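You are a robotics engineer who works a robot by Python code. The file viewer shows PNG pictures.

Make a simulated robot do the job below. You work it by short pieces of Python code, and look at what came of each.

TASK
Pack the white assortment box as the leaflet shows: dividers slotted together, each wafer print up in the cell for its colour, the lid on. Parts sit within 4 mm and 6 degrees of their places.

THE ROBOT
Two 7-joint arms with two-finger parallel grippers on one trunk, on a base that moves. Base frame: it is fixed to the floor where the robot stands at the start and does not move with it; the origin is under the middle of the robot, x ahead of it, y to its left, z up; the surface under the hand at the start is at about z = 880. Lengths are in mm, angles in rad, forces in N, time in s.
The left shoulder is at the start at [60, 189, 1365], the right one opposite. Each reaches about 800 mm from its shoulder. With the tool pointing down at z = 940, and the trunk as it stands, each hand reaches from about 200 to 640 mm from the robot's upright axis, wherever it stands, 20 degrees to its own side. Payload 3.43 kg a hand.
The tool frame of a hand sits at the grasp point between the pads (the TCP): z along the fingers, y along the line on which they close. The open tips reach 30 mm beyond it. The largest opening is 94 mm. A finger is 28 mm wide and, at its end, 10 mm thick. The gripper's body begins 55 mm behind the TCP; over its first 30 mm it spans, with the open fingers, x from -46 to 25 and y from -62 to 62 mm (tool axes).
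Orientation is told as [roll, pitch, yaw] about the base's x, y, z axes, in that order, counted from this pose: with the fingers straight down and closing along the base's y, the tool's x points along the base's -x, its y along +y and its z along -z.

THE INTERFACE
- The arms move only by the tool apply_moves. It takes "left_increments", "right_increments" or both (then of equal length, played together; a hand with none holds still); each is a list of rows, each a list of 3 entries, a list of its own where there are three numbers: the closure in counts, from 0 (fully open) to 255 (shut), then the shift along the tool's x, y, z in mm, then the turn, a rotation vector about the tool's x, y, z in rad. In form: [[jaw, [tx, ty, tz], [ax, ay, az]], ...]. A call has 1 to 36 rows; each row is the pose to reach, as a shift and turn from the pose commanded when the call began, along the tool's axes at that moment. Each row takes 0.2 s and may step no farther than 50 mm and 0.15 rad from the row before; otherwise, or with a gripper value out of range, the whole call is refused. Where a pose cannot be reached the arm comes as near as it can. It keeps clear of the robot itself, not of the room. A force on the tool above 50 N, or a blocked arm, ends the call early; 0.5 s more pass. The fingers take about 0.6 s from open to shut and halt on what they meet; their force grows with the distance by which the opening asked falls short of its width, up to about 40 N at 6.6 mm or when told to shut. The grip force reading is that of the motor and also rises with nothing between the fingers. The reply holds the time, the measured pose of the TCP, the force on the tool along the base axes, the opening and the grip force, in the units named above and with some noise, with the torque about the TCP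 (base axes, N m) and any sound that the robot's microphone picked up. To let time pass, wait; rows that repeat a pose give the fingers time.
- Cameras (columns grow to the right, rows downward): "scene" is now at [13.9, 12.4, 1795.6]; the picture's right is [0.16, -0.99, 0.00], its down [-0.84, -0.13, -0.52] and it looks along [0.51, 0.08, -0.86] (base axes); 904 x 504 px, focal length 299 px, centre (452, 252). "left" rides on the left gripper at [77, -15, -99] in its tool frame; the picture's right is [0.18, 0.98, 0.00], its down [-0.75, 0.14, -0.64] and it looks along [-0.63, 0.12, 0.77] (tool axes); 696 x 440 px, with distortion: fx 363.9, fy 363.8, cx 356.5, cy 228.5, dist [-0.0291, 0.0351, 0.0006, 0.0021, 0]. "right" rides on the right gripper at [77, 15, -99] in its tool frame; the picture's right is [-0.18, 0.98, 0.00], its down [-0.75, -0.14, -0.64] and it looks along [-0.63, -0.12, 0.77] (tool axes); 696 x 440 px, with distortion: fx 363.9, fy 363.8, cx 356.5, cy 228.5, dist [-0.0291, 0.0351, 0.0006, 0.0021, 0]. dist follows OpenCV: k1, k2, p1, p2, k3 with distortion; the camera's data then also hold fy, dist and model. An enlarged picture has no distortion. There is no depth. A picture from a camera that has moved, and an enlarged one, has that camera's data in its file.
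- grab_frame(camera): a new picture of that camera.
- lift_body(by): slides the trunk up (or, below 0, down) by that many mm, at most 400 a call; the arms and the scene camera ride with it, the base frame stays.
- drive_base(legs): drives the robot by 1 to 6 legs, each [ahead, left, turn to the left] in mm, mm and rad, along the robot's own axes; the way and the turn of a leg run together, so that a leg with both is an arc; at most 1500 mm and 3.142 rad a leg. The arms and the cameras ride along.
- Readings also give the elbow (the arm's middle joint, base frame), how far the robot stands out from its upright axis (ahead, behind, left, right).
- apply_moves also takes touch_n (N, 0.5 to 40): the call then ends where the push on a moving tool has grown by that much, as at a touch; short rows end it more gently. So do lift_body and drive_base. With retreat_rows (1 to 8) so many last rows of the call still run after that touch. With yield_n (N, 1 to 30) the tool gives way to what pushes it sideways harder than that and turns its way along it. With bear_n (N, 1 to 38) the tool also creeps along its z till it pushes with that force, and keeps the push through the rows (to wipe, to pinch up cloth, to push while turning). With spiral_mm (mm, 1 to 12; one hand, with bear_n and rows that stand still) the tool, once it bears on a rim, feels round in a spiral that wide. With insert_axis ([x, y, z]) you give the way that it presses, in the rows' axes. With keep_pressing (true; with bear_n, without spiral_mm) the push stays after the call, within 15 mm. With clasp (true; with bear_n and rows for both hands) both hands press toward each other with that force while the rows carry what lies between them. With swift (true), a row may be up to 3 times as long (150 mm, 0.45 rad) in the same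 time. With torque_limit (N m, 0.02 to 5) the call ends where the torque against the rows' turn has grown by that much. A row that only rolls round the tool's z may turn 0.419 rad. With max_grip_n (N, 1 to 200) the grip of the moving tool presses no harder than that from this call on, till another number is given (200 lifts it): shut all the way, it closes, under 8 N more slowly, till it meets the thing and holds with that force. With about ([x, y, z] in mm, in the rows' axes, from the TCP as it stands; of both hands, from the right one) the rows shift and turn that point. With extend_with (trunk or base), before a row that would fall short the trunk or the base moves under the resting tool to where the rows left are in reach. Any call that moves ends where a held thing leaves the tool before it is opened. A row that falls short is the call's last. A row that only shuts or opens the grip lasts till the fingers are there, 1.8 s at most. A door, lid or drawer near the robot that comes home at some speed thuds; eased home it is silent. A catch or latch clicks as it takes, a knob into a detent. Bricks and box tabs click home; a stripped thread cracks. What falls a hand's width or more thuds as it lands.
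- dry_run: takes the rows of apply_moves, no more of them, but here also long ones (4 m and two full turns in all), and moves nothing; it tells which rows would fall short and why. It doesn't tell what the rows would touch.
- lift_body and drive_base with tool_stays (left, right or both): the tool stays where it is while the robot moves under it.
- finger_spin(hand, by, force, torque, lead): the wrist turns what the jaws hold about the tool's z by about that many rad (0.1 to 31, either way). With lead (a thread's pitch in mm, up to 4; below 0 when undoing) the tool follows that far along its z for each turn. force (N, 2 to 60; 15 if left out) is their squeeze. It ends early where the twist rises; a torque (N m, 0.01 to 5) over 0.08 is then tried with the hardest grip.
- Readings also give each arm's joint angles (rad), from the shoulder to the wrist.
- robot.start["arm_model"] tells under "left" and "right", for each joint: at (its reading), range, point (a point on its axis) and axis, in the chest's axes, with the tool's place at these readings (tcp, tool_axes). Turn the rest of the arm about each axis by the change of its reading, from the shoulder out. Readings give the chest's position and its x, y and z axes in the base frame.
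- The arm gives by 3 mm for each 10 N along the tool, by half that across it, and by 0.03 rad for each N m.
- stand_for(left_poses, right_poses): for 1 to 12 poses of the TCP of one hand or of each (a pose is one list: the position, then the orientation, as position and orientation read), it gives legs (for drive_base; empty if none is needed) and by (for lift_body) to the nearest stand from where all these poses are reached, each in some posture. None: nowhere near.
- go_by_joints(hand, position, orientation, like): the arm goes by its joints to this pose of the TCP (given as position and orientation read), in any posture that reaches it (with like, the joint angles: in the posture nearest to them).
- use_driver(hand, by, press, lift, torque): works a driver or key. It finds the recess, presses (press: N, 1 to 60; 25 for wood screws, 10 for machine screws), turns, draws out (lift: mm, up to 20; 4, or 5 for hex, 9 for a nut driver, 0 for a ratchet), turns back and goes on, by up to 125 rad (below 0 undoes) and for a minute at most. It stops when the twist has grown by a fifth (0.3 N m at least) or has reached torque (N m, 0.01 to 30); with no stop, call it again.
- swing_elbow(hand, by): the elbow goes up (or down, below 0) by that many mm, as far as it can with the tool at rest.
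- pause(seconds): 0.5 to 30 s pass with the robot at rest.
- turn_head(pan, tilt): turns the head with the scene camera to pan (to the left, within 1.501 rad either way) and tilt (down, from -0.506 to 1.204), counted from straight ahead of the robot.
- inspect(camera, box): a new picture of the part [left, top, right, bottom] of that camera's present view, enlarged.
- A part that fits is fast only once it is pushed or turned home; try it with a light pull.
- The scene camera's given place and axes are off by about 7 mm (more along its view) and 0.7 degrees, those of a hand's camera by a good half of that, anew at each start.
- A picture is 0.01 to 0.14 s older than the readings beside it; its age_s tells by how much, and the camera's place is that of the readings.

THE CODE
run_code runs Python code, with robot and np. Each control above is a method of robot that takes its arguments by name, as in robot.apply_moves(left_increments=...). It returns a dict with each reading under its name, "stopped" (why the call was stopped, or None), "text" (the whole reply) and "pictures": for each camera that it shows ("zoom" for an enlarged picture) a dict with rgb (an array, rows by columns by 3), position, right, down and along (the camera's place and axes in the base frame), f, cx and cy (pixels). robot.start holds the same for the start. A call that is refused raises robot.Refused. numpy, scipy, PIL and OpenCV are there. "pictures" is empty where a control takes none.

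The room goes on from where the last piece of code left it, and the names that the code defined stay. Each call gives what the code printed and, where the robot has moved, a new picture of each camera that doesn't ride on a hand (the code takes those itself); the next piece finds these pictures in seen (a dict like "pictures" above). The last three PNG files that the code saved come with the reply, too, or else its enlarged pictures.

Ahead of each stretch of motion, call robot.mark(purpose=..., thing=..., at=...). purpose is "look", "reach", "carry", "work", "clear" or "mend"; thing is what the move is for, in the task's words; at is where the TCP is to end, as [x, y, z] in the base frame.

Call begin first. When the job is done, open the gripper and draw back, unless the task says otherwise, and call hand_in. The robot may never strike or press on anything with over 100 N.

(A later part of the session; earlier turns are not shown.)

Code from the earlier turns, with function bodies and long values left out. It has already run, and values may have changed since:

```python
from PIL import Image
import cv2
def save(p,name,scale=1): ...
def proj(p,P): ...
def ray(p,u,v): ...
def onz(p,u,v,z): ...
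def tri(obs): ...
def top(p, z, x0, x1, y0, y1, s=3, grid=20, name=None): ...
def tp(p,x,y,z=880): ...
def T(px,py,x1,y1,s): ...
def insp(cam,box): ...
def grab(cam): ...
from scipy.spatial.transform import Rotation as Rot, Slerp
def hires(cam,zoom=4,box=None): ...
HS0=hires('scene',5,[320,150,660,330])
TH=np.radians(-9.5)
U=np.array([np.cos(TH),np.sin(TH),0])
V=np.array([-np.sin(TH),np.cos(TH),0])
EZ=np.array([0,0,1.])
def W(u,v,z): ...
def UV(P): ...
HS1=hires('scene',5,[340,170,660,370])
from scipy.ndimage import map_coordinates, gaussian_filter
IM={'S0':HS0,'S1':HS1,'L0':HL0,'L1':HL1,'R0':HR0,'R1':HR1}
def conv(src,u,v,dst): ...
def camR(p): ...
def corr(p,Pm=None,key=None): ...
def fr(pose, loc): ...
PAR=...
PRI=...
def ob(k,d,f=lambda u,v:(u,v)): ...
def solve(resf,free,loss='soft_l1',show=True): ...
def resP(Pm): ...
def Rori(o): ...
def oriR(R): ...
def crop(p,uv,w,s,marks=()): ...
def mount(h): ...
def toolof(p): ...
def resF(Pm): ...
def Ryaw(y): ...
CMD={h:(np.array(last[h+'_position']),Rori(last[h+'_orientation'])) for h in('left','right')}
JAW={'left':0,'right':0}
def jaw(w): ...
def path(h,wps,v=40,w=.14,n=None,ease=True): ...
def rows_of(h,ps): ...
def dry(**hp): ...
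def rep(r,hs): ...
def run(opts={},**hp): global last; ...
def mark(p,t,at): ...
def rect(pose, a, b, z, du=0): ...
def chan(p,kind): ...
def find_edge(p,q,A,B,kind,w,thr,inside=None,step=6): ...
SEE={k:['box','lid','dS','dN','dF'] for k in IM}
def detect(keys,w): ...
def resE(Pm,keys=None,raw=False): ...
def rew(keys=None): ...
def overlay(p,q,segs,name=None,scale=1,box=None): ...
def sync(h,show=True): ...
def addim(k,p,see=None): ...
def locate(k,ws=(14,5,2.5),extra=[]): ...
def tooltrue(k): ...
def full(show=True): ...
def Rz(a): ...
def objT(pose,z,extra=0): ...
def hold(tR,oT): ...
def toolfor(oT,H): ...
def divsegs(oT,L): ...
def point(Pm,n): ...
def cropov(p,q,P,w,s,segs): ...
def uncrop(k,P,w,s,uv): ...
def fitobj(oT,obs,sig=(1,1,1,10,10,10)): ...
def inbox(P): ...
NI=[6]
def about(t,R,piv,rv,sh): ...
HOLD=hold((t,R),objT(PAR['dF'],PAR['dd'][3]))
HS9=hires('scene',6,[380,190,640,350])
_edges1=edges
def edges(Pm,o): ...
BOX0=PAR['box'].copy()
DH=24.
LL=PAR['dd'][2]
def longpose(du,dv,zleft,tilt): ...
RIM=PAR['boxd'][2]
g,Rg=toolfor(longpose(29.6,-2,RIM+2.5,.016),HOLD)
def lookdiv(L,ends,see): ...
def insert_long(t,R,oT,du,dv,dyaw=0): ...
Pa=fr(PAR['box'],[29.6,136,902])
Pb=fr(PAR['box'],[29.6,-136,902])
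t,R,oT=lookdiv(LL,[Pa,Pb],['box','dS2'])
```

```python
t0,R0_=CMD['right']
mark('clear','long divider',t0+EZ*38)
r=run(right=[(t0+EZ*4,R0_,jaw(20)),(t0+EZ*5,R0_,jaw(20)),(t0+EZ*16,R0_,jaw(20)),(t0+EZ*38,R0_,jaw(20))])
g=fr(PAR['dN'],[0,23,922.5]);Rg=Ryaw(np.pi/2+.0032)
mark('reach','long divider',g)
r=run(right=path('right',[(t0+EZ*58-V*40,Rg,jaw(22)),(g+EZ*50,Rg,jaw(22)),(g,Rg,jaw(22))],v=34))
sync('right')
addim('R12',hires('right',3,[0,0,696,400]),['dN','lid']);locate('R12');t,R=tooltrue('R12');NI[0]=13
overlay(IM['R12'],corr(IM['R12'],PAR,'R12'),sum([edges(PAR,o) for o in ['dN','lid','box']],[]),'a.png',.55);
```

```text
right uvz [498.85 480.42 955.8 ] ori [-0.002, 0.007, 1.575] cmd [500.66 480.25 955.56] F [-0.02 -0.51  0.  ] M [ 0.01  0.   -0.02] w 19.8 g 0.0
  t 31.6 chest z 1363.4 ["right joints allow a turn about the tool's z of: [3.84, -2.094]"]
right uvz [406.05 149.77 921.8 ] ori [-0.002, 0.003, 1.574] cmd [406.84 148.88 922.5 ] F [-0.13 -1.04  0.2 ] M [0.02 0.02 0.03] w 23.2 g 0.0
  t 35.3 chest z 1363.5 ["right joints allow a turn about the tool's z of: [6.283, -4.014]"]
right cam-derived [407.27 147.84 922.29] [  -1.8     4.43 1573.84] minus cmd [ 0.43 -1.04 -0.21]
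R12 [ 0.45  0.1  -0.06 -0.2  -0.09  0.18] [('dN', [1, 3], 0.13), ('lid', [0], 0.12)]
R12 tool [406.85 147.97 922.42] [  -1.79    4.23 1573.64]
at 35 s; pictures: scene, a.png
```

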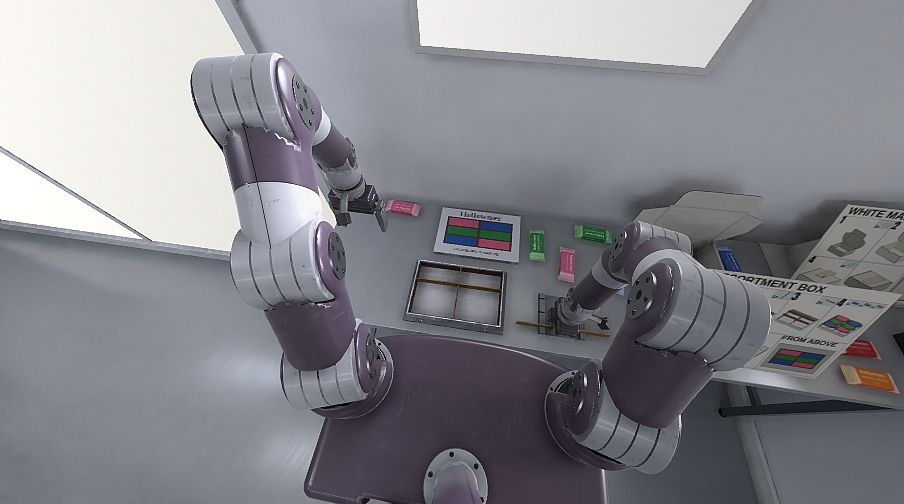

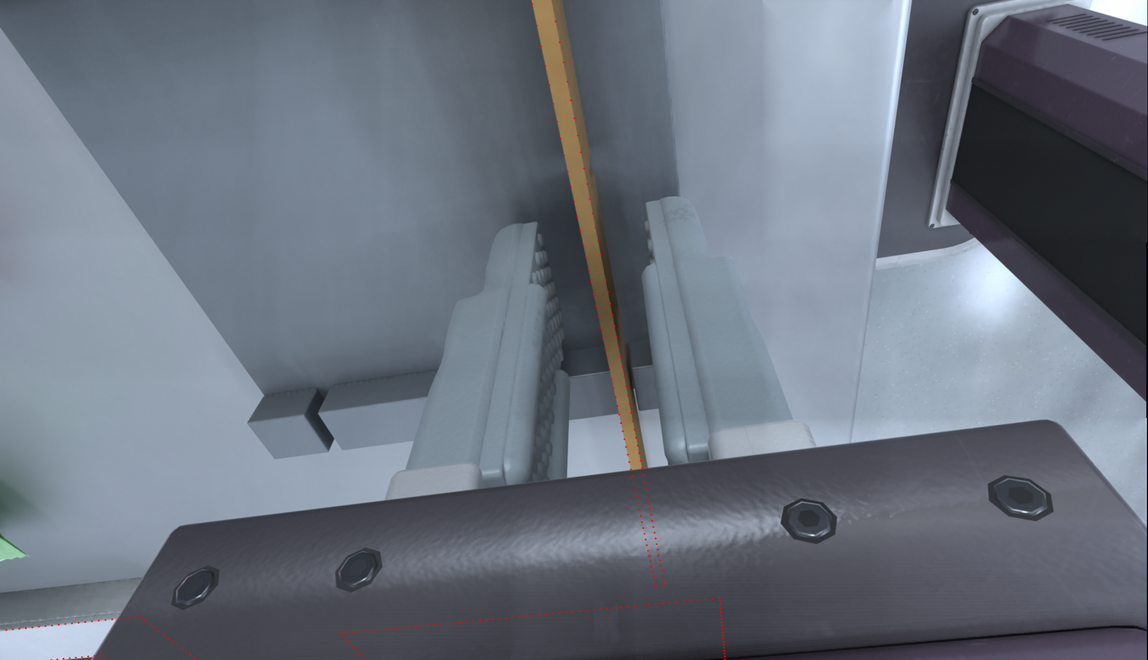

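```python
CMD['right']=(t,R)
r=run(right=[(t,R,255)])
addim('R13',hires('right',3,[0,0,696,330]),['dN']);locate('R13');t,R=tooltrue('R13')
HOLD=hold((t,R),objT(PAR['dN'],PAR['dd'][3]));print(HOLD[0])
HS13=hires('scene',6,[380,190,640,350]);addim('S13',HS13,['lid','dN']);locate('S13',(6,3));NI[0]=14
PAR['dF2']=np.r_[PAR['box']+[29.6,0,0],908.];PRI['dF2']=(PAR['dF2'].copy(),np.array([2,.5,10,.5]))
SEE['S13']=['lid','dN','box','dS2','dF2'];locate('S13',(4,3),['box','dS2','dF2']);print(PAR['box'],PAR['dS2'],PAR['dF2'])
assert 1<r['right_grip_width']<4
CMD['right']=(t,R)
g,Rg=toolfor(longpose(-29.6,-2.2,RIM+3,.016),HOLD)
mark('carry','long divider',g-EZ*36)
r=run(right=[(t+EZ*7,R,255)]+path('right',[(t+EZ*58,R,255),(g+EZ*22-V*15,Rg,255),(g,Rg,255)],v=34))
sync('right')
Pa=fr(PAR['box'],[-29.6,138,920]);Pb=fr(PAR['box'],[-29.6,-138,920])
t,R,oT=lookdiv(LL,[Pa,Pb],['box','dS2','dF2'])
```

```text
right uvz [405.85 149.74 922.1 ] ori [0.0, 0.003, 1.574] cmd [406.85 147.97 922.42] F [-0.07  0.39  0.1 ] M [-0.    0.01 -0.03] w 1.9 g 40.0
  t 35.9 chest z 1363.5 ["right joints allow a turn about the tool's z of: [6.283, -4.014]"]
R13 [ 0.24 -0.09  0.04  0.02 -0.03  0.19] [('dN', [1, 3], 0.15)]
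R13 tool [406.75 147.82 922.47] [   0.2     4.41 1573.49]
[21.88 -0.1  14.17]
S13 [ 0.03  0.25 -0.2   0.38 -0.31  0.  ] [('lid', [0, 1, 2, 3, 4, 5, 6, 7], 0.13), ('dN', [0, 1, 2, 3], 0.15)]
S13 [-0.    0.24 -0.21  0.37 -0.28 -0.05] [('lid', [0, 1, 2, 3, 4, 5, 6, 7], 0.13), ('dN', [0, 1, 2, 3], 0.15), ('box', [0, 1, 2, 3, 4, 5, 7, 8, 9, 10], 0.31), ('dS2', [0, 1, 2], 0.54), ('dF2', [0, 1, 2, 3], 0.08)]
[471.11 457.41   4.15] [471.31 456.74   5.03 908.54] [501.49 456.91   3.89 908.04]
right uvz [441.64 480.58 958.5 ] ori [0.0, 0.019, 1.574] cmd [441.34 477.65 958.2 ] F [-0.56 -0.3  -0.1 ] M [-0.02  0.01 -0.01] w 1.9 g 39.9
  t 40.0 chest z 1363.3 ["right joints allow a turn about the tool's z of: [3.665, -2.094]"]
right cam-derived [443.18 478.26 958.9 ] [  -1.36   18.66 1576.2 ] minus cmd [1.84 0.61 0.7 ]
R14 [ 1.    1.01 -0.05 -1.28 -0.15  1.15] [('box', [1, 3, 5, 7, 9, 10, 11], 0.46), ('dS2', [0, 1, 2], 0.4), ('dF2', [1, 3], 0.18)]
R14 tool [442.37 479.31 959.66] [  -0.99   17.29 1575.23]
S14 [-0.24  0.08  0.04  0.16 -0.13 -0.14] [('box', [0, 1, 2, 3, 4, 5, 6, 7, 8, 9, 10], 0.73)]
[ -28.4  -139.45  923.67]
[-28.6  138.64 920.08]
[-28.53  -0.1  945.87]
at 40 s; pictures: scene, b.png, a.png
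```

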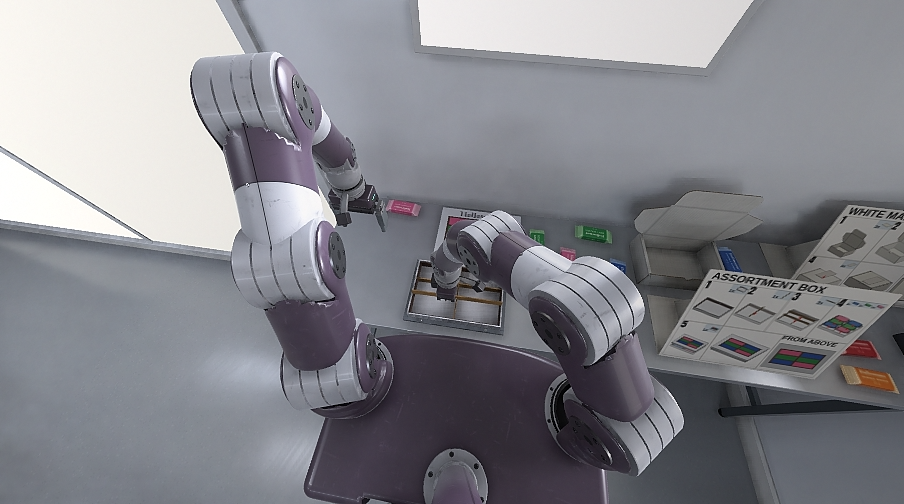

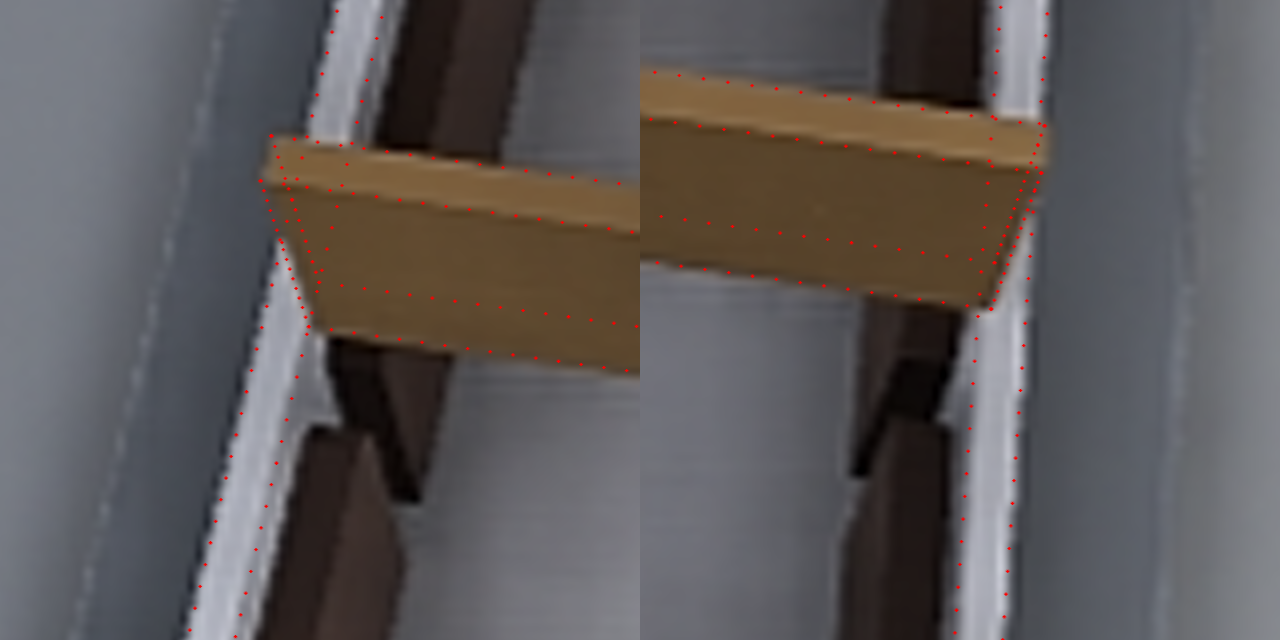

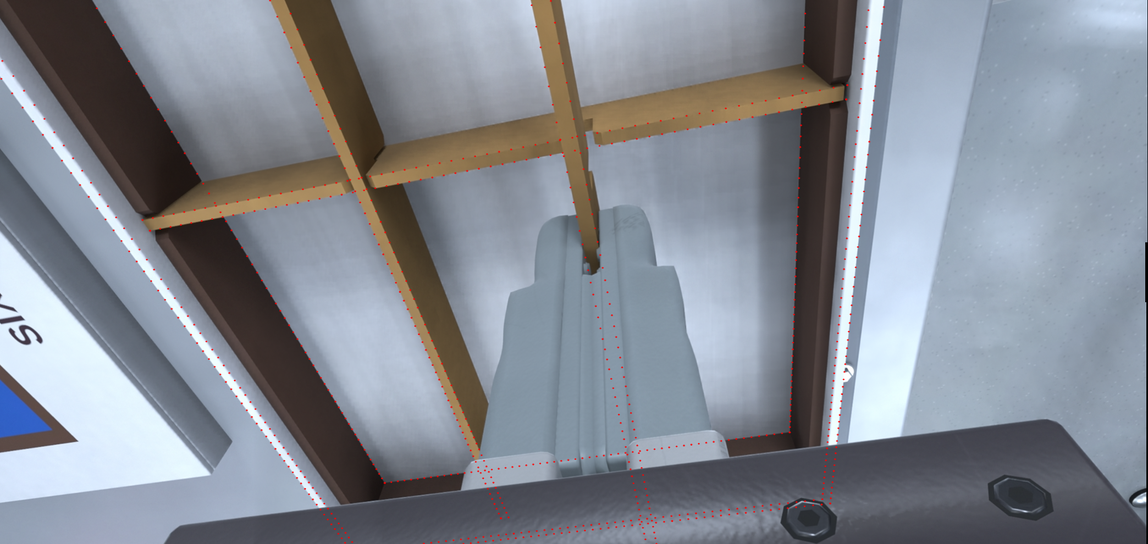

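```python
def insert_long(t,R,oT,du,dv,dyaw=0):
    CMD['right']=(t,R)
    piv=oT[0]+oT[1]@[0,LL/2,-DH];tilt=((oT[0]+oT[1]@[0,-LL/2,-DH])[2]-piv[2])/LL
    seq=[(-.2,dv-1.6,917),(-.3,dv-1.5,913),(-.3,dv+.5,912.5),(.4,dv+.5,912),(1,dv+.5,911.3)]+[(1,dv+.1,z) for z in(908,904.5,900,895,890.5,887,884.5,882.5,881,879.5,878.5)]
    ps=[]
    for a,s,z in seq:
        p,Rr=about(t,R,piv,U*a*tilt,V*s+U*du+EZ*(z-piv[2]));ps.append((p,Rz(dyaw)@Rr,255))
    mark('work','long divider',ps[-4][0])
    return run(dict(touch_n=14),right=ps)
r=insert_long(t,R,oT,-.9,.55,0);sync('right')
Pa=fr(PAR['box'],[-29.6,136,902]);Pb=fr(PAR['box'],[-29.6,-136,902])
t,R,oT=lookdiv(LL,[Pa,Pb],['box','dS2','dF2'])
```

```text
right uvz [439.42 479.3  921.9 ] ori [-0.005, 0.005, 1.574] cmd [439.42 479.3  921.9 ] F [-0.56  0.31 -1.  ] M [ 0.01 -0.02  0.06] w 1.9 g 39.9
  t 43.9 chest z 1363.2 ["right joints allow a turn about the tool's z of: [3.84, -2.094]", "stopped in row 16 (right hand): the force on the tool changed by as much as was asked; the commanded pose now lies on the row's line, as far along as the tool got"]
right cam-derived [440.56 478.67 922.48] [  -4.42    6.36 1574.98] minus cmd [ 1.15 -0.63  0.58]
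R15 [-0.91 -0.22  0.52 -2.08 -1.96  0.11] [('box', [1, 3, 5, 7, 9, 11], 0.76), ('dS2', [0, 1, 2, 3], 0.42), ('dF2', [1, 3], 0.21)]
R15 tool [441.76 478.82 922.09] [  -6.22    4.57 1573.65]
S15 [-0.29 -0.2   0.58  0.74  0.2   0.82] [('box', [0, 1, 2, 3, 4, 5, 6, 7, 8, 9, 10], 0.7)]
[ -29.07 -139.48  884.04]
[-28.83 138.64 884.  ]
[-29.1   -0.41 908.02]
at 44 s; pictures: scene, b.png, a.png
```

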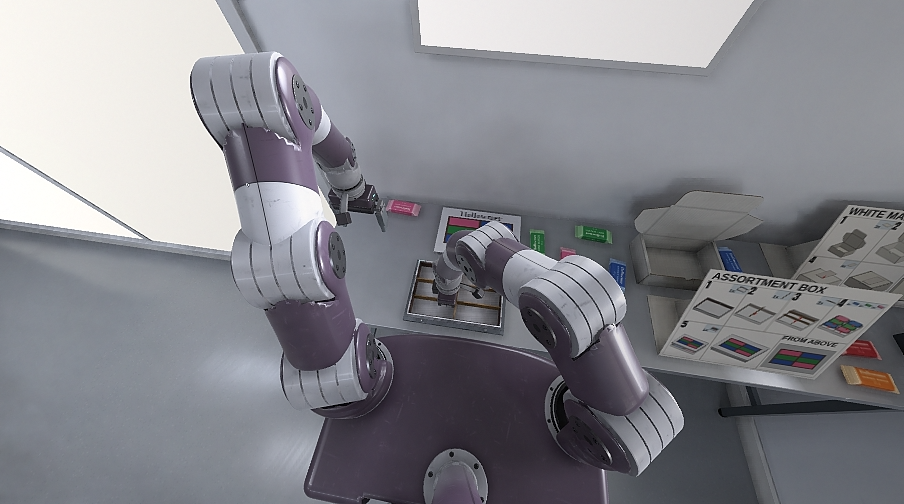

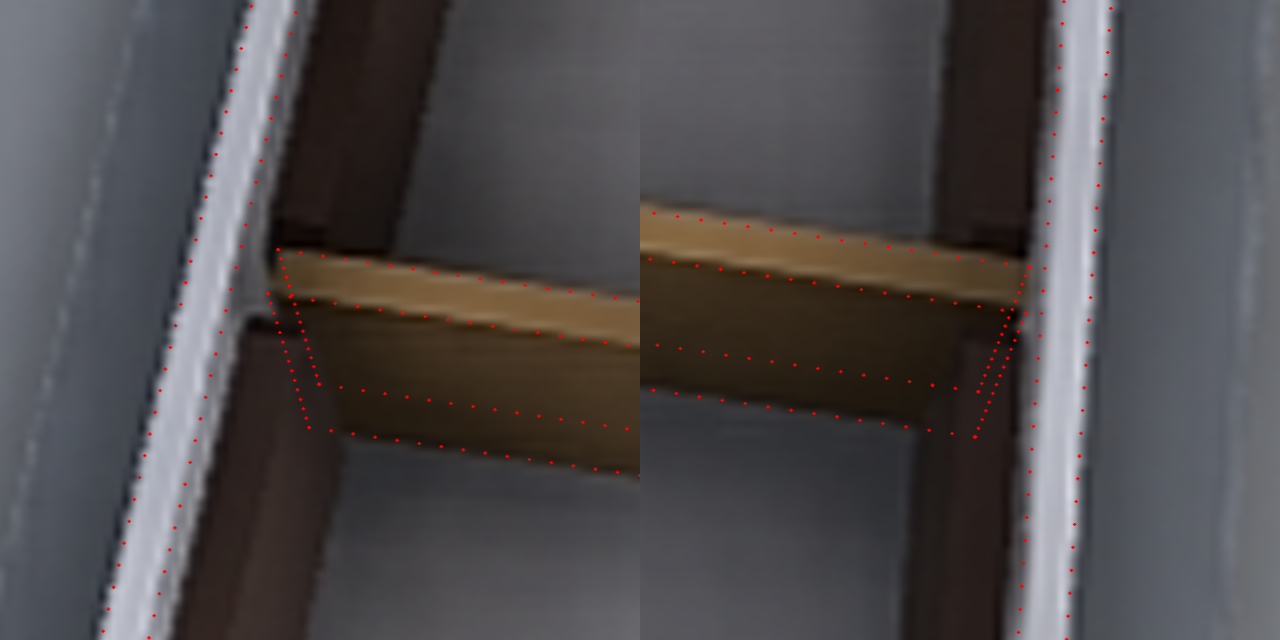

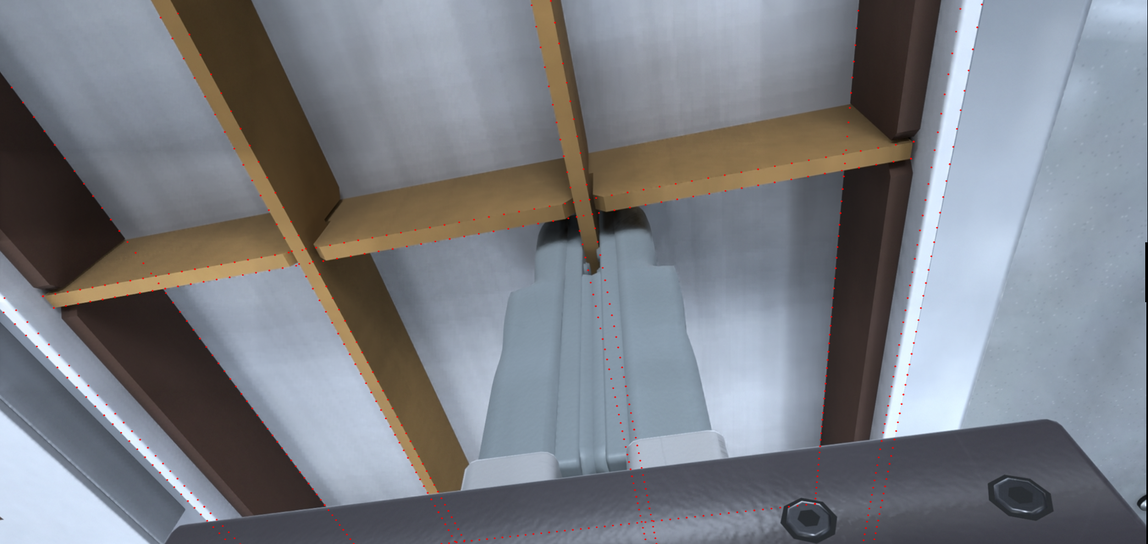

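```python
def topuv(q,z,uc,vc,hu,hv,s=4,grid=10,yaw=0):
    H=int(2*hu*s);Wd=int(2*hv*s)
    us=hu-(np.arange(H)+.5)/s;vs=hv-(np.arange(Wd)+.5)/s
    A,B=np.meshgrid(us,vs,indexing='ij')
    uv=proj(q,fr([uc,vc,yaw*1000],np.stack([A,B,np.full_like(A,z)],-1))).astype(np.float32)
    im=cv2.remap(np.ascontiguousarray(q['rgb'].astype(np.uint8)),uv[...,0],uv[...,1],cv2.INTER_CUBIC)
    if grid:
        ov=im.copy()
        for x in range(-(int(hu)//grid)*grid,int(hu)+1,grid):
            r=int(round((hu-x)*s-.5));cv2.line(ov,(0,r),(Wd,r),(255,255,0) if x else (255,0,0),1)
        for y in range(-(int(hv)//grid)*grid,int(hv)+1,grid):
            c=int(round((hv-y)*s-.5));cv2.line(ov,(c,0),(c,H),(255,255,0) if y else (255,0,0),1)
        im=cv2.addWeighted(ov,.35,im,.65,0)
    return im
Q=lambda k:corr(IM[k],PAR,k)
HS16=hires('scene',6,[520,180,800,320]);addim('S16',HS16,[]);PAR['im_S16']=PAR['im_S15']*.5;NI[0]=17
save(HS16,'a.png',.9)
Image.fromarray(np.hstack([topuv(Q(k),902,680,200,80,45) for k in('S0','S9','R1','R2')])).save('b.png')
Image.fromarray(np.hstack([topuv(Q(k),892,612,110,80,45) for k in('S0','S16','L0','R2')])).save('c.png')
```

```text
at 44 s; pictures: a.png, b.png, c.png
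```

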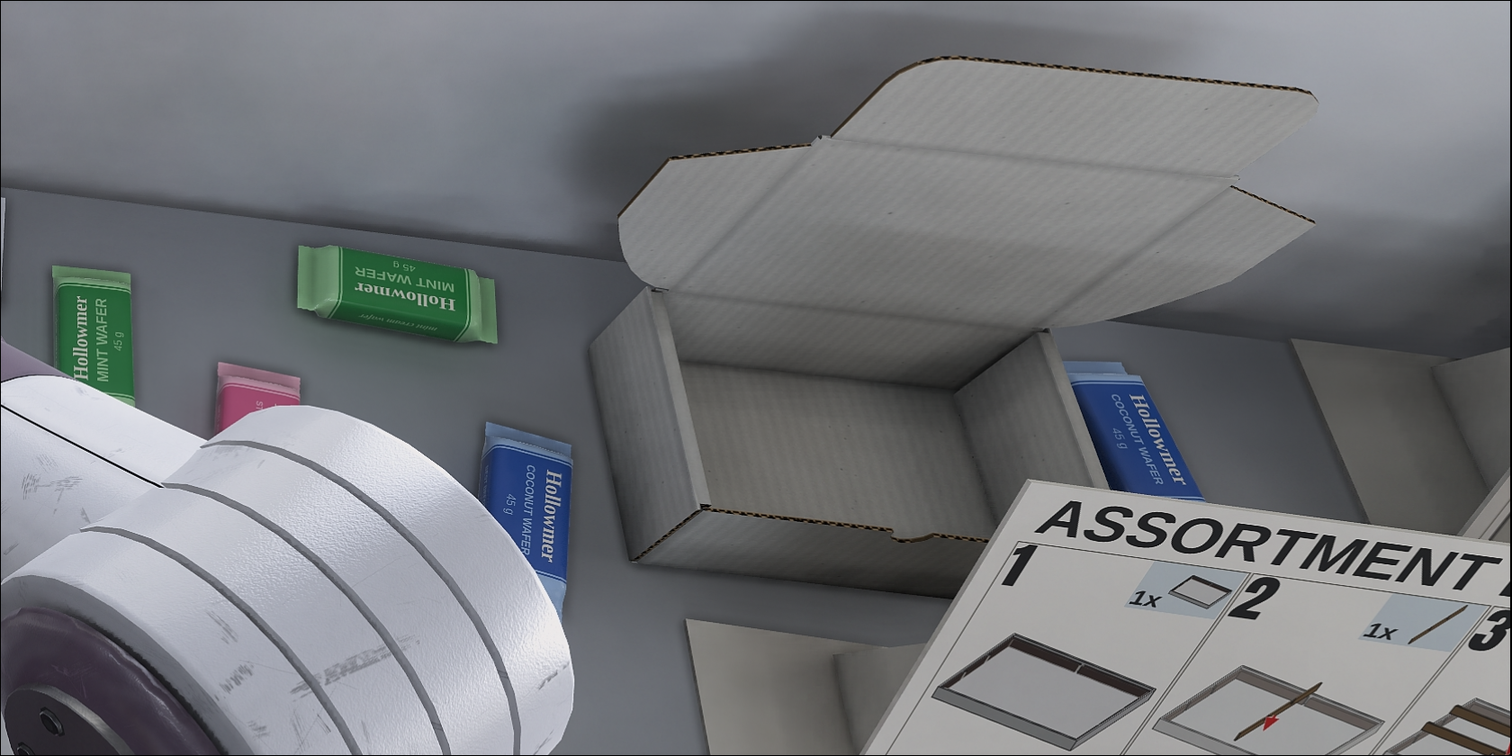

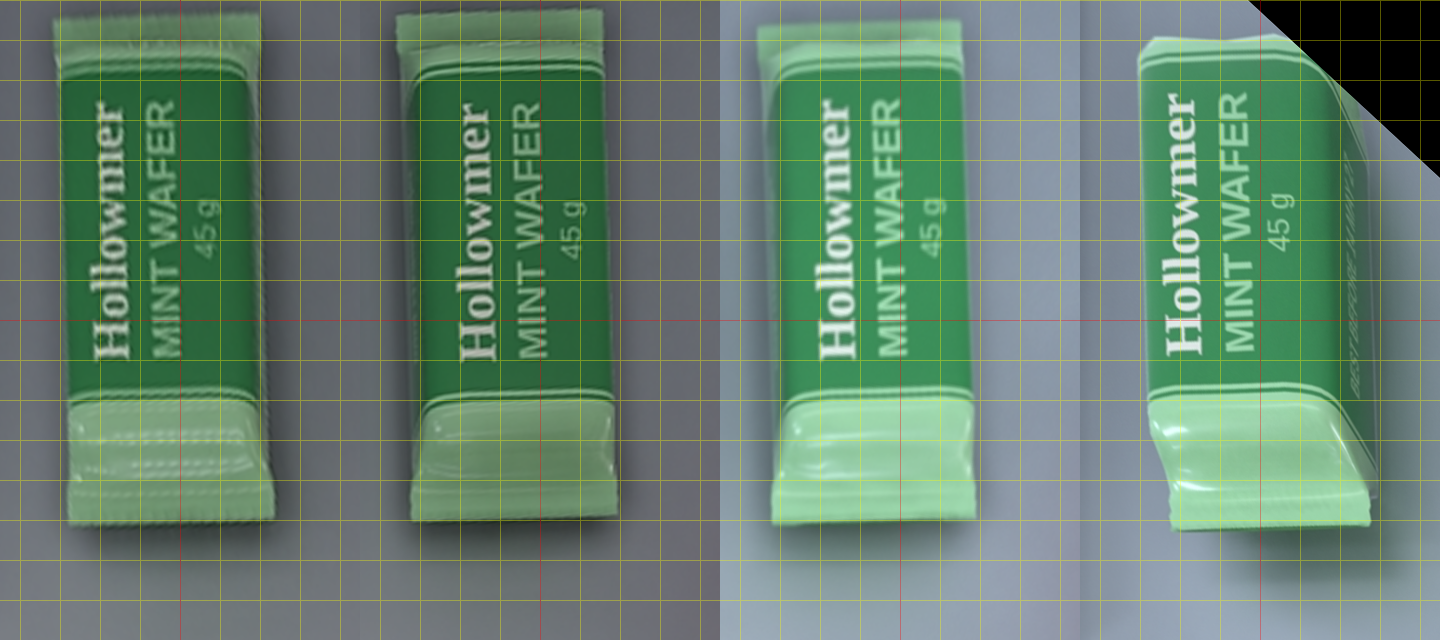

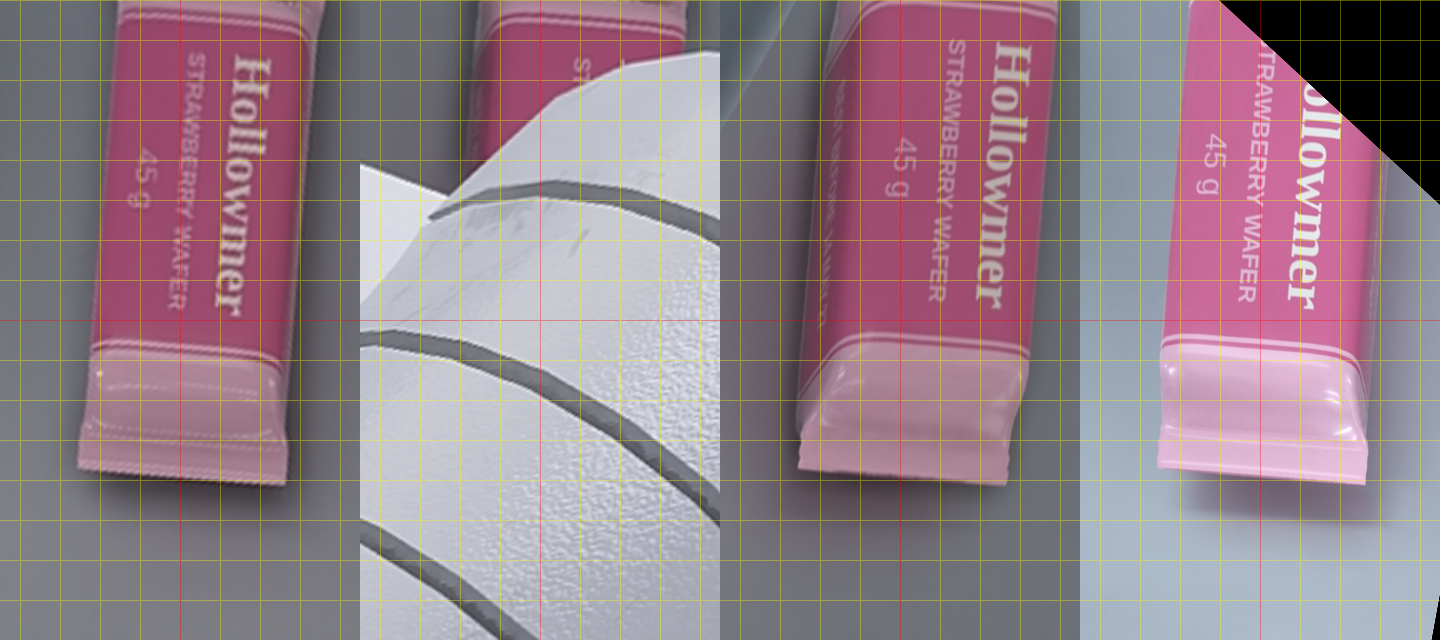

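```python
WF={'green1':[696,206,.028],'pink1':[637,104.5,-.078],'blue1':[615,-50,-.1],'green2':[772,0,np.pi/2],'pink2':[780,722,np.pi/2],'blue2':[728,-455,0]}
src={'green1':'S9','pink1':'S0','blue1':'S1','green2':'S16','pink2':'L1','blue2':'S0'}
Image.fromarray(np.hstack([topuv(Q(src[k]),892,w[0],w[1],80,40,3,10,w[2]) for k,w in WF.items()]+[topuv(Q('S16'),892,728,-455,80,40,3)])).save('a.png')
q=Q('L1');print('wall foot',UV(onz(q,1113*1.5,(893-660)*1.5,0)),UV(onz(q,1390*1.5,(940-660)*1.5,0)),'table back',UV(onz(q,935*1.5,(1206-660)*1.5,880)))
a=Q('S16');b=Q('S0');k=1/.9
print('mailer right-back top',UV(tri([(a,1048*k,328*k),(b,1532,378)])[0]),tri([(a,1048*k,328*k),(b,1532,378)])[1])
print('leaflet top left',UV(tri([(a,1028*k,480*k),(b,1283,417)])[0]))
print('mailer left front bottom',UV(onz(a,632*k,562*k,880)),'left back bottom',UV(onz(a,589*k,345*k,880)))
print('left flap corner',UV(tri([(a,670*k,158*k),(b,1157,163)])[0]))
for z in(1000,1040,1080):print(z,'right flap tip',UV(onz(a,1315*k,221*k,z)),'lid corner',UV(onz(a,1235*k,180*k,z)),'tuck',UV(onz(a,1318*k,97*k,z)))
print('2nd leaflet foot',UV(onz(a,1291*k,339*k,880)),UV(onz(a,1385*k,525*k,880)))
```

```text
wall foot [ 842.08 1506.95    0.  ] [ 832.72 2072.85    0.  ] table back [830.16 945.96 880.  ]
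mailer right-back top [ 764.71 -358.79  955.15] [0.1, 0.1]
leaflet top left [ 528.38 -152.1  1143.24]
mailer left front bottom [ 604.   -127.13  880.  ] left back bottom [ 762.65 -123.22  880.  ]
left flap corner [ 755.42  -69.25 1076.08]
1000 right flap tip [ 835.07 -498.27 1000.  ] lid corner [ 860.74 -461.11 1000.  ] tuck [ 939.35 -535.74 1000.  ]
1040 right flap tip [ 798.08 -452.   1040.  ] lid corner [ 822.46 -416.72 1040.  ] tuck [ 897.1  -487.58 1040.  ]
1080 right flap tip [ 761.1  -405.74 1080.  ] lid corner [ 784.18 -372.33 1080.  ] tuck [ 854.84 -439.42 1080.  ]
2nd leaflet foot [ 839.78 -585.78  880.  ] [ 702.63 -594.56  880.  ]
at 44 s; pictures: a.png
```

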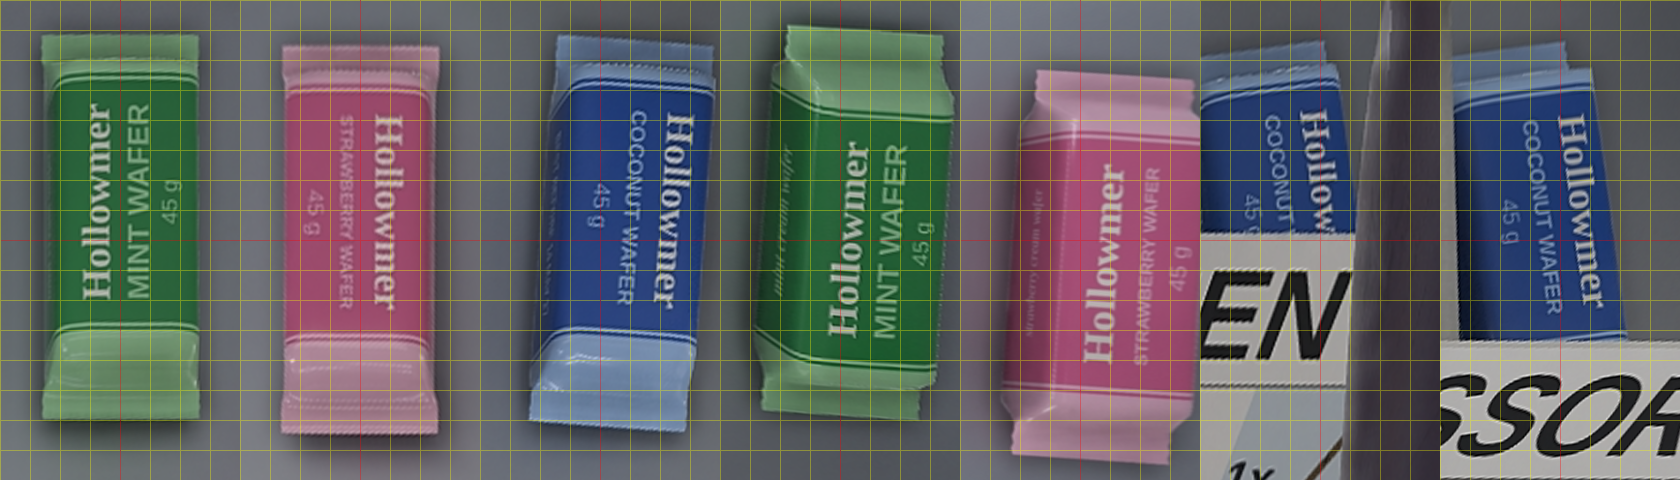

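```python
WF={'green1':[700.5,205.9,.028],'pink1':[637,104.5,-.081],'blue1':[616.5,-57.4,-.172],'green2':[776.4,5.7,np.pi/2-.066],'pink2':[787.6,712.9,np.pi/2-.066],'blue2':[727.3,-440,.14]}
def wallview(q,u,v0,v1,z0,z1,s=1):
    vs=np.arange(v1,v0,-1/s);zs=np.arange(z1,z0,-1/s);Zz,Vv=np.meshgrid(zs,vs,indexing='ij')
    P=(u-.0033*(Vv-450))[...,None]*U+Vv[...,None]*V+Zz[...,None]*EZ
    uv=proj(q,P).astype(np.float32)
    return cv2.remap(q['rgb'].astype(np.float32).mean(2),uv[...,0],uv[...,1],cv2.INTER_LINEAR)
def bp(a):return (gaussian_filter(a,3)-gaussian_filter(a,14))[20:-20,20:-20]
for (k1,k2,box) in(('S0','S1',(150,500,940,1080)),('L1','S1',(600,800,890,975))):
    print([(u,round(float(np.corrcoef(bp(wallview(Q(k1),u,*box)).ravel(),bp(wallview(Q(k2),u,*box)).ravel())[0,1]),2)) for u in range(820,920,6)])
p=IM['R1'];q=corr(p);t_,R_=toolof(p)
for uv in((217,637),(1277,510),(1290,522)):
    o,d=ray(q,uv[0]*1.5,uv[1]*1.5);o=R_.T@(o-t_);d=R_.T@d;print(o+d*(-55-o[2])/d[2])
a=dict(HS0['base']);b=dict(HS1['base']);a=corr(a);b=corr(b)
print('window frame',[(UV(tri(x)[0]),tri(x)[1]) for x in([(a,336,10),(b,417,52)],[(a,580,47),(b,712,76)])])
im=np.vstack([bp(wallview(Q(k),860,150,500,900,1080)) for k in('S0','S1')]);save({'rgb':np.clip(im*40+128,0,255)},'a.png',2)
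```

```text
[(820, -0.01), (826, -0.01), (832, -0.01), (838, -0.01), (844, -0.02), (850, -0.02), (856, -0.01), (862, -0.01), (868, 0.0), (874, 0.0), (880, 0.0), (886, 0.0), (892, -0.0), (898, -0.01), (904, -0.02), (910, -0.02), (916, -0.03)]
[(820, 0.49), (826, 0.66), (832, 0.62), (838, -0.17), (844, -0.34), (850, -0.36), (856, -0.29), (862, -0.14), (868, -0.18), (874, -0.15), (880, -0.02), (886, 0.12), (892, 0.22), (898, 0.16), (904, 0.2), (910, 0.37), (916, 0.63)]
[ 23.25 -47.15 -55.  ]
[ 22.91  47.39 -55.  ]
[ 21.24  48.86 -55.  ]
window frame [(array([ 817.17,  614.01, 1435.2 ]), [1.0, 1.0]), (array([ 819.9 ,  -20.78, 1437.89]), [0.1, 0.1])]
at 44 s; pictures: a.png
```

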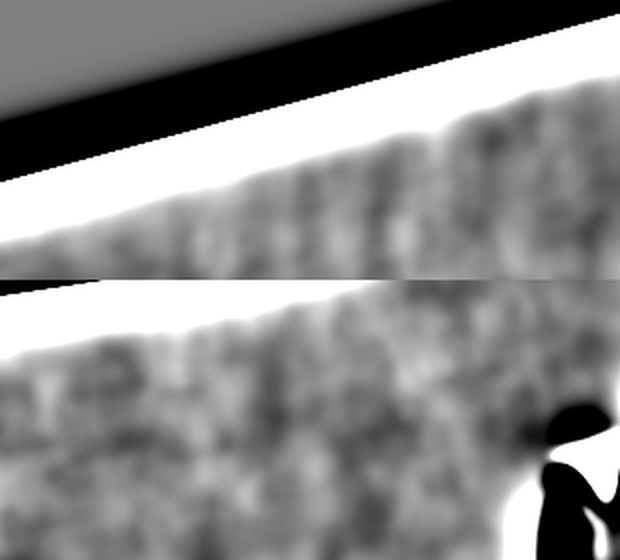

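```python
Zw=insp('scene',[395,15,475,60]);save(Zw,'a.png',1)
Zl=insp('left',[420,90,696,300]);save(Zl,'b.png',1.5)
HSw=hires('scene',3,[400,90,700,225])
def bp(a):return (gaussian_filter(a,4)-gaussian_filter(a,25))[20:-20,20:-20]
print([(u,round(float(np.corrcoef(bp(wallview(a,u,0,400,1000,1350)).ravel(),bp(wallview(corr(HSw),u,0,400,1000,1350)).ravel())[0,1]),2)) for u in range(810,900,5)])
```

```text
[(810, 0.14), (815, 0.14), (820, 0.16), (825, 0.19), (830, 0.21), (835, 0.22), (840, 0.23), (845, 0.25), (850, 0.24), (855, 0.17), (860, 0.12), (865, 0.08), (870, 0.05), (875, 0.03), (880, 0.02), (885, 0.01), (890, 0.01), (895, 0.01)]
at 44 s; pictures: a.png, b.png
```

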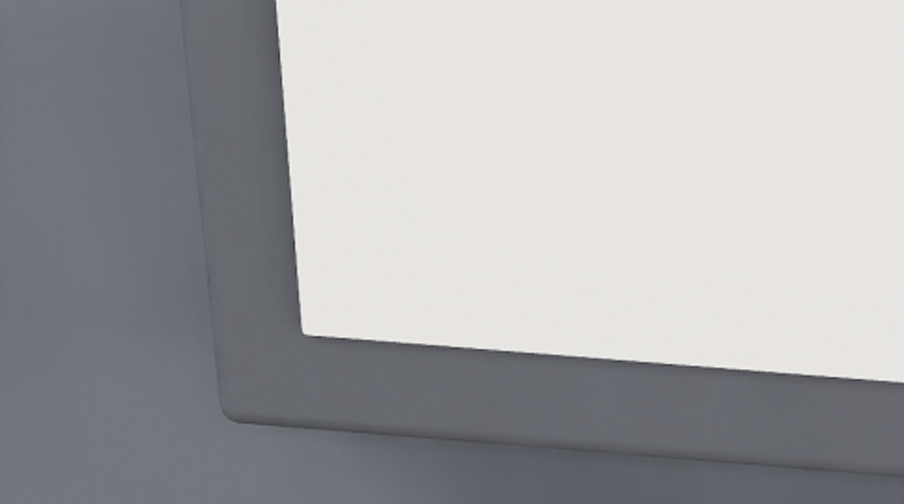

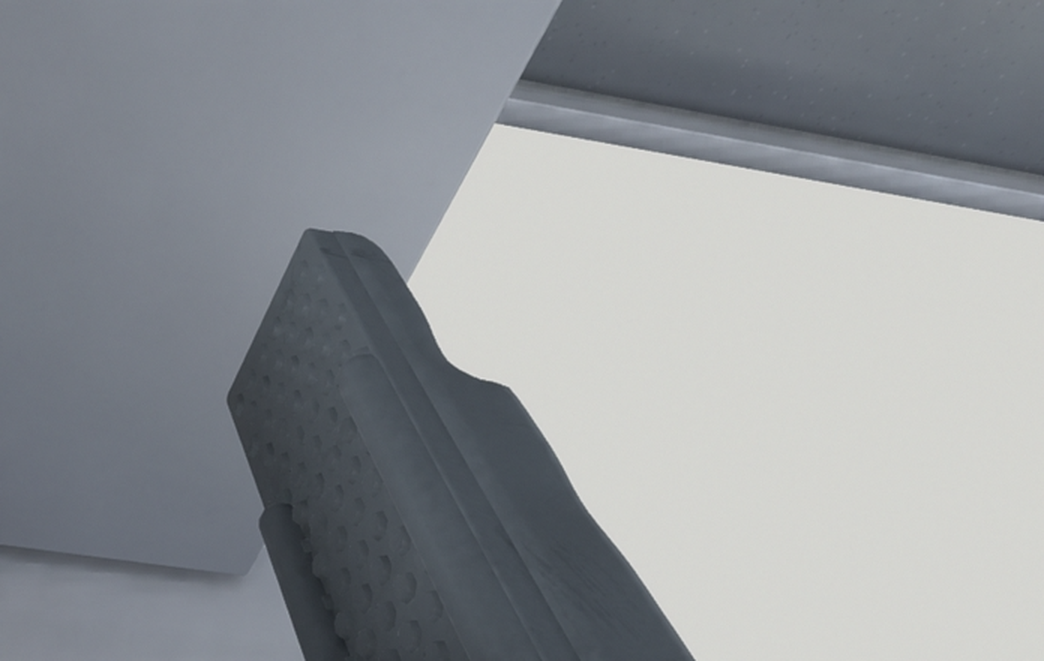

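```python
CMD['right']=(t,R);t0,R0_=CMD['right']
mark('clear','long divider',t0+EZ*35)
r=run(right=[(t0,R0_,jaw(20)),(t0+EZ*10,R0_,jaw(20)),(t0+EZ*35,R0_,jaw(20))])
ZG=921.5
w=WF['pink1'];g=W(w[0],w[1],ZG);Rg=Ryaw(w[2])
mark('reach','pink wafer',g)
r=run(right=path('right',[(t0+EZ*58-V*40+U*20,Ryaw(1.4),jaw(30)),(g+EZ*45,Rg,jaw(68)),(g,Rg,jaw(68))],v=34))
t,R=sync('right')
p=grab('right');save(p,'a.png',1.3)
Image.fromarray(topuv(corr(p),892,w[0],w[1],80,60,4,10,w[2])).save('b.png')
```

```text
right uvz [439.47 479.61 956.3 ] ori [-0.005, 0.007, 1.574] cmd [441.76 478.82 957.09] F [-0.41  0.64 -0.5 ] M [0.01 0.   0.  ] w 19.9 g 0.1
  t 45.2 chest z 1363.4 ["right joints allow a turn about the tool's z of: [3.84, -2.094]"]
right uvz [636.32 102.43 934.5 ] ori [-0.036, -0.002, -0.089] cmd [637.  104.5 921.5] F [-5.46  1.72 31.3 ] M [-1.15  0.31 -0.16] w 67.9 g 0.0
  t 48.8 chest z 1363.6 ["right joints allow a turn about the tool's z of: [3.142, -2.793]"]
right cam-derived [636.59 103.65 935.2 ] [-36.83  -2.32 -88.09] minus cmd [-0.41 -0.85 13.7 ]
at 49 s; pictures: scene, a.png, b.png
```

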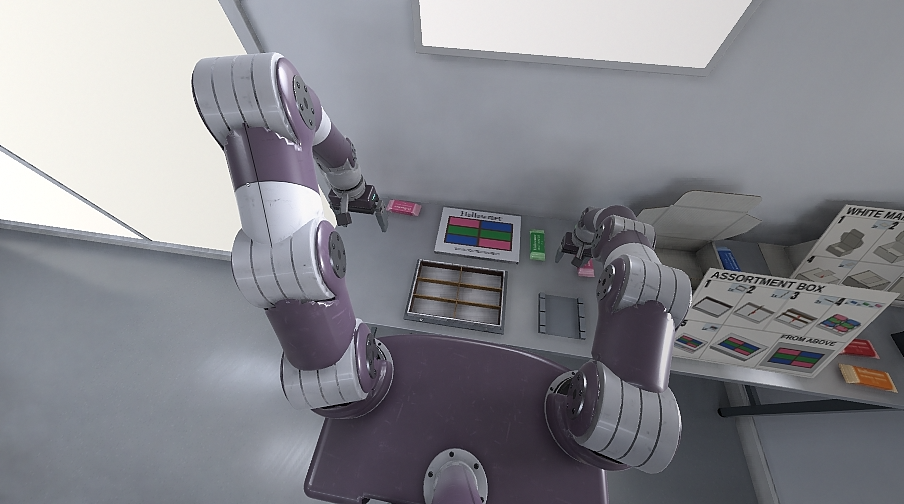

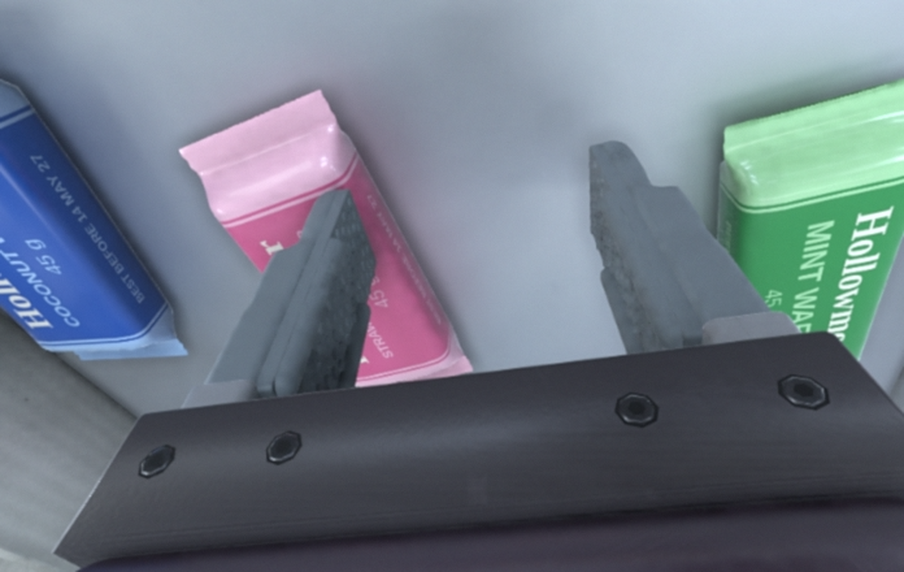

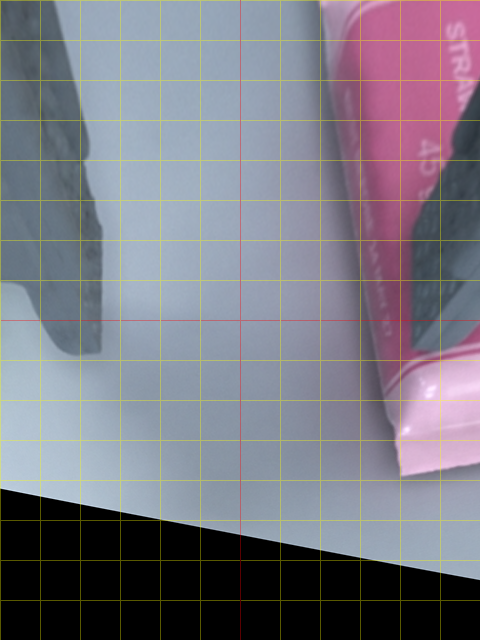

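```python
sv=CMD['right'];sj=JAW['right']
CMD['right']=(t0+EZ*35,R0_);JAW['right']=jaw(20)
ps=path('right',[(t0+EZ*58-V*40+U*20,Ryaw(1.4),jaw(30)),(g+EZ*45,Rg,jaw(68)),(g,Rg,jaw(68))],v=34)
for p_,R_,j in ps:print(UV(p_),round(oriR(R_)[2]-TH,3),j)
CMD['right']=sv;JAW['right']=sj
print(r['text'])
Zp=insp('right',[100,40,420,300]);save(Zp,'a.png',1.5)
```

```text
[448.16 466.02 964.45] 1.518 192
[461.37 439.86 976.04] 1.407 175
[475.75 412.13 979.  ] 1.282 166
[490.68 383.65 977.85] 1.156 157
[505.61 355.17 976.69] 1.029 148
[520.53 326.69 975.53] 0.903 139
[535.46 298.21 974.37] 0.777 131
[550.39 269.73 973.22] 0.651 122
[565.32 241.25 972.06] 0.525 113
[580.25 212.77 970.9 ] 0.399 104
[595.18 184.29 969.74] 0.272 96
[610.11 155.81 968.59] 0.146 87
[625.04 127.33 967.43] 0.02 78
[634.87 108.56 955.69] -0.081 71
[637.   104.5  934.37] -0.081 71
[637.  104.5 921.5] -0.081 71
time_s: 48.8
left_position: [623.1, 615.7, 1184.8]
left_orientation: [-0.001, -0.002, -0.17]
left_wrist_force: [-0.3, -0.7, 0.3]
left_moment: [0.01, -0.01, -0.03]
left_grip_width: 93.9
left_gripper_force: 0.1
left_joint angles: [0.319, 0.562, 0.108, 1.913, -0.002, 0.557, -0.318]
left_elbow: [451.4, 587.4, 1601.1]
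right_position: [644.5, -4.0, 934.5]
right_orientation: [-0.036, -0.002, -0.255]
right_wrist_force: [-5.1, 2.6, 31.3]
right_moment: [-1.08, 0.49, -0.16]
right_grip_width: 67.9
right_gripper_force: 0.0
right_joint angles: [0.204, 1.347, 0.51, 0.576, -0.052, 0.703, -0.079]
right_elbow: [460.0, 75.4, 1319.9]
right joints allow a turn about the tool's z of: [3.142, -2.793]
trunk travel left (down, up): [-936.0, 54.0]
robot x, y, heading: [154.6, 379.9, -0.17]
stands out: [595.0, 241.0, 374.0, 345.0]
chest position: [153.7, 383.2, 1363.6]
chest axes: [[0.9857, -0.1685, 0.0016], [0.1685, 0.9857, -0.002], [-0.0013, 0.0023, 1.0]]
head pan, tilt: [0.157, 1.025]
at 49 s; pictures: a.png
```

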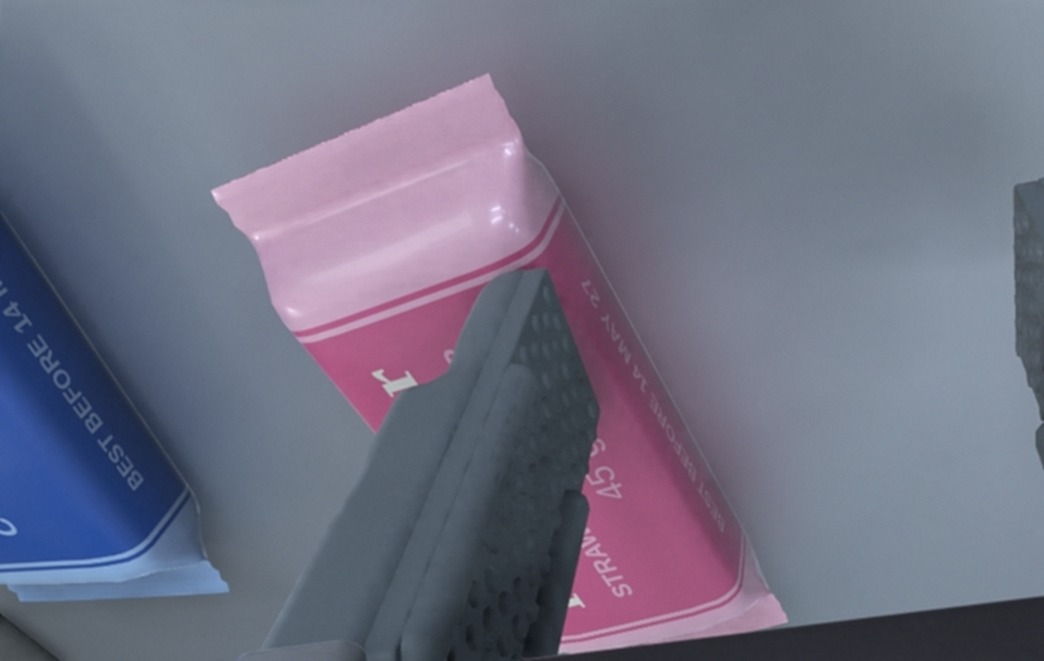

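```python
q=corr(Zp);c=[UV(onz(q,u/1.5,v/1.5,892)) for u,v in((211,191),(490,73),(789,622))];print(c,np.linalg.norm(c[0]-c[1]),np.linalg.norm(c[2]-c[1]))
m=(c[0]+c[2])/2;d=c[2]-c[1];WF['pink1']=w=[m[0],m[1],np.arctan2(d[1],d[0])];print(w)
g0,Rg0=CMD['right'];g=W(w[0],w[1],ZG);Rg=Ryaw(w[2])
mark('mend','pink wafer',g)
j=jaw(68)
r=run(right=[(g0+EZ*15,Rg0,j),(g0+EZ*32,Rg0,j),(g0+EZ*45,Rg0,j)]+[(g0+(g-g0)*s+EZ*z,Ryaw(-.081+(w[2]+.081)*s),j) for s,z in((.1,52),(.4,54),(.7,52),(.92,48),(1,45))])
def seewafer(h,w,name='b.png'):
    p=hires(h,2,[0,0,696,330]);q=corr(p);im=topuv(q,892,w[0],w[1],80,60,4,10,w[2])
    cv2.rectangle(im,(240-104,320-257),(240+103,320+256),(0,0,255),1)
    Image.fromarray(np.hstack([im,cv2.resize(p['rgb'][:640,200:1200],(1000,640))])).save(name);return p
t,R=sync('right');seewafer('right',w);
```

```text
[array([599.9 ,  15.26, 892.  ]), array([595.1 ,  67.85, 892.  ]), array([724.27,  79.17, 892.  ])] 52.802402224454006 129.66430482796017
[np.float64(662.0839000492552), np.float64(47.21669828473146), np.float64(0.08745369194892459)]
right uvz [660.    46.98 966.3 ] ori [-0.005, 0.001, 0.083] cmd [662.08  47.22 966.5 ] F [-1.1  -0.69  0.1 ] M [-0.04 -0.03 -0.02] w 67.8 g 0.1
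  t 51.5 chest z 1361.5 ["right joints allow a turn about the tool's z of: [3.316, -2.618]"]
right cam-derived [660.95  47.05 963.92] [-3.13  2.97 81.95] minus cmd [-1.13 -0.16 -2.58]
at 51 s; pictures: scene, b.png
```

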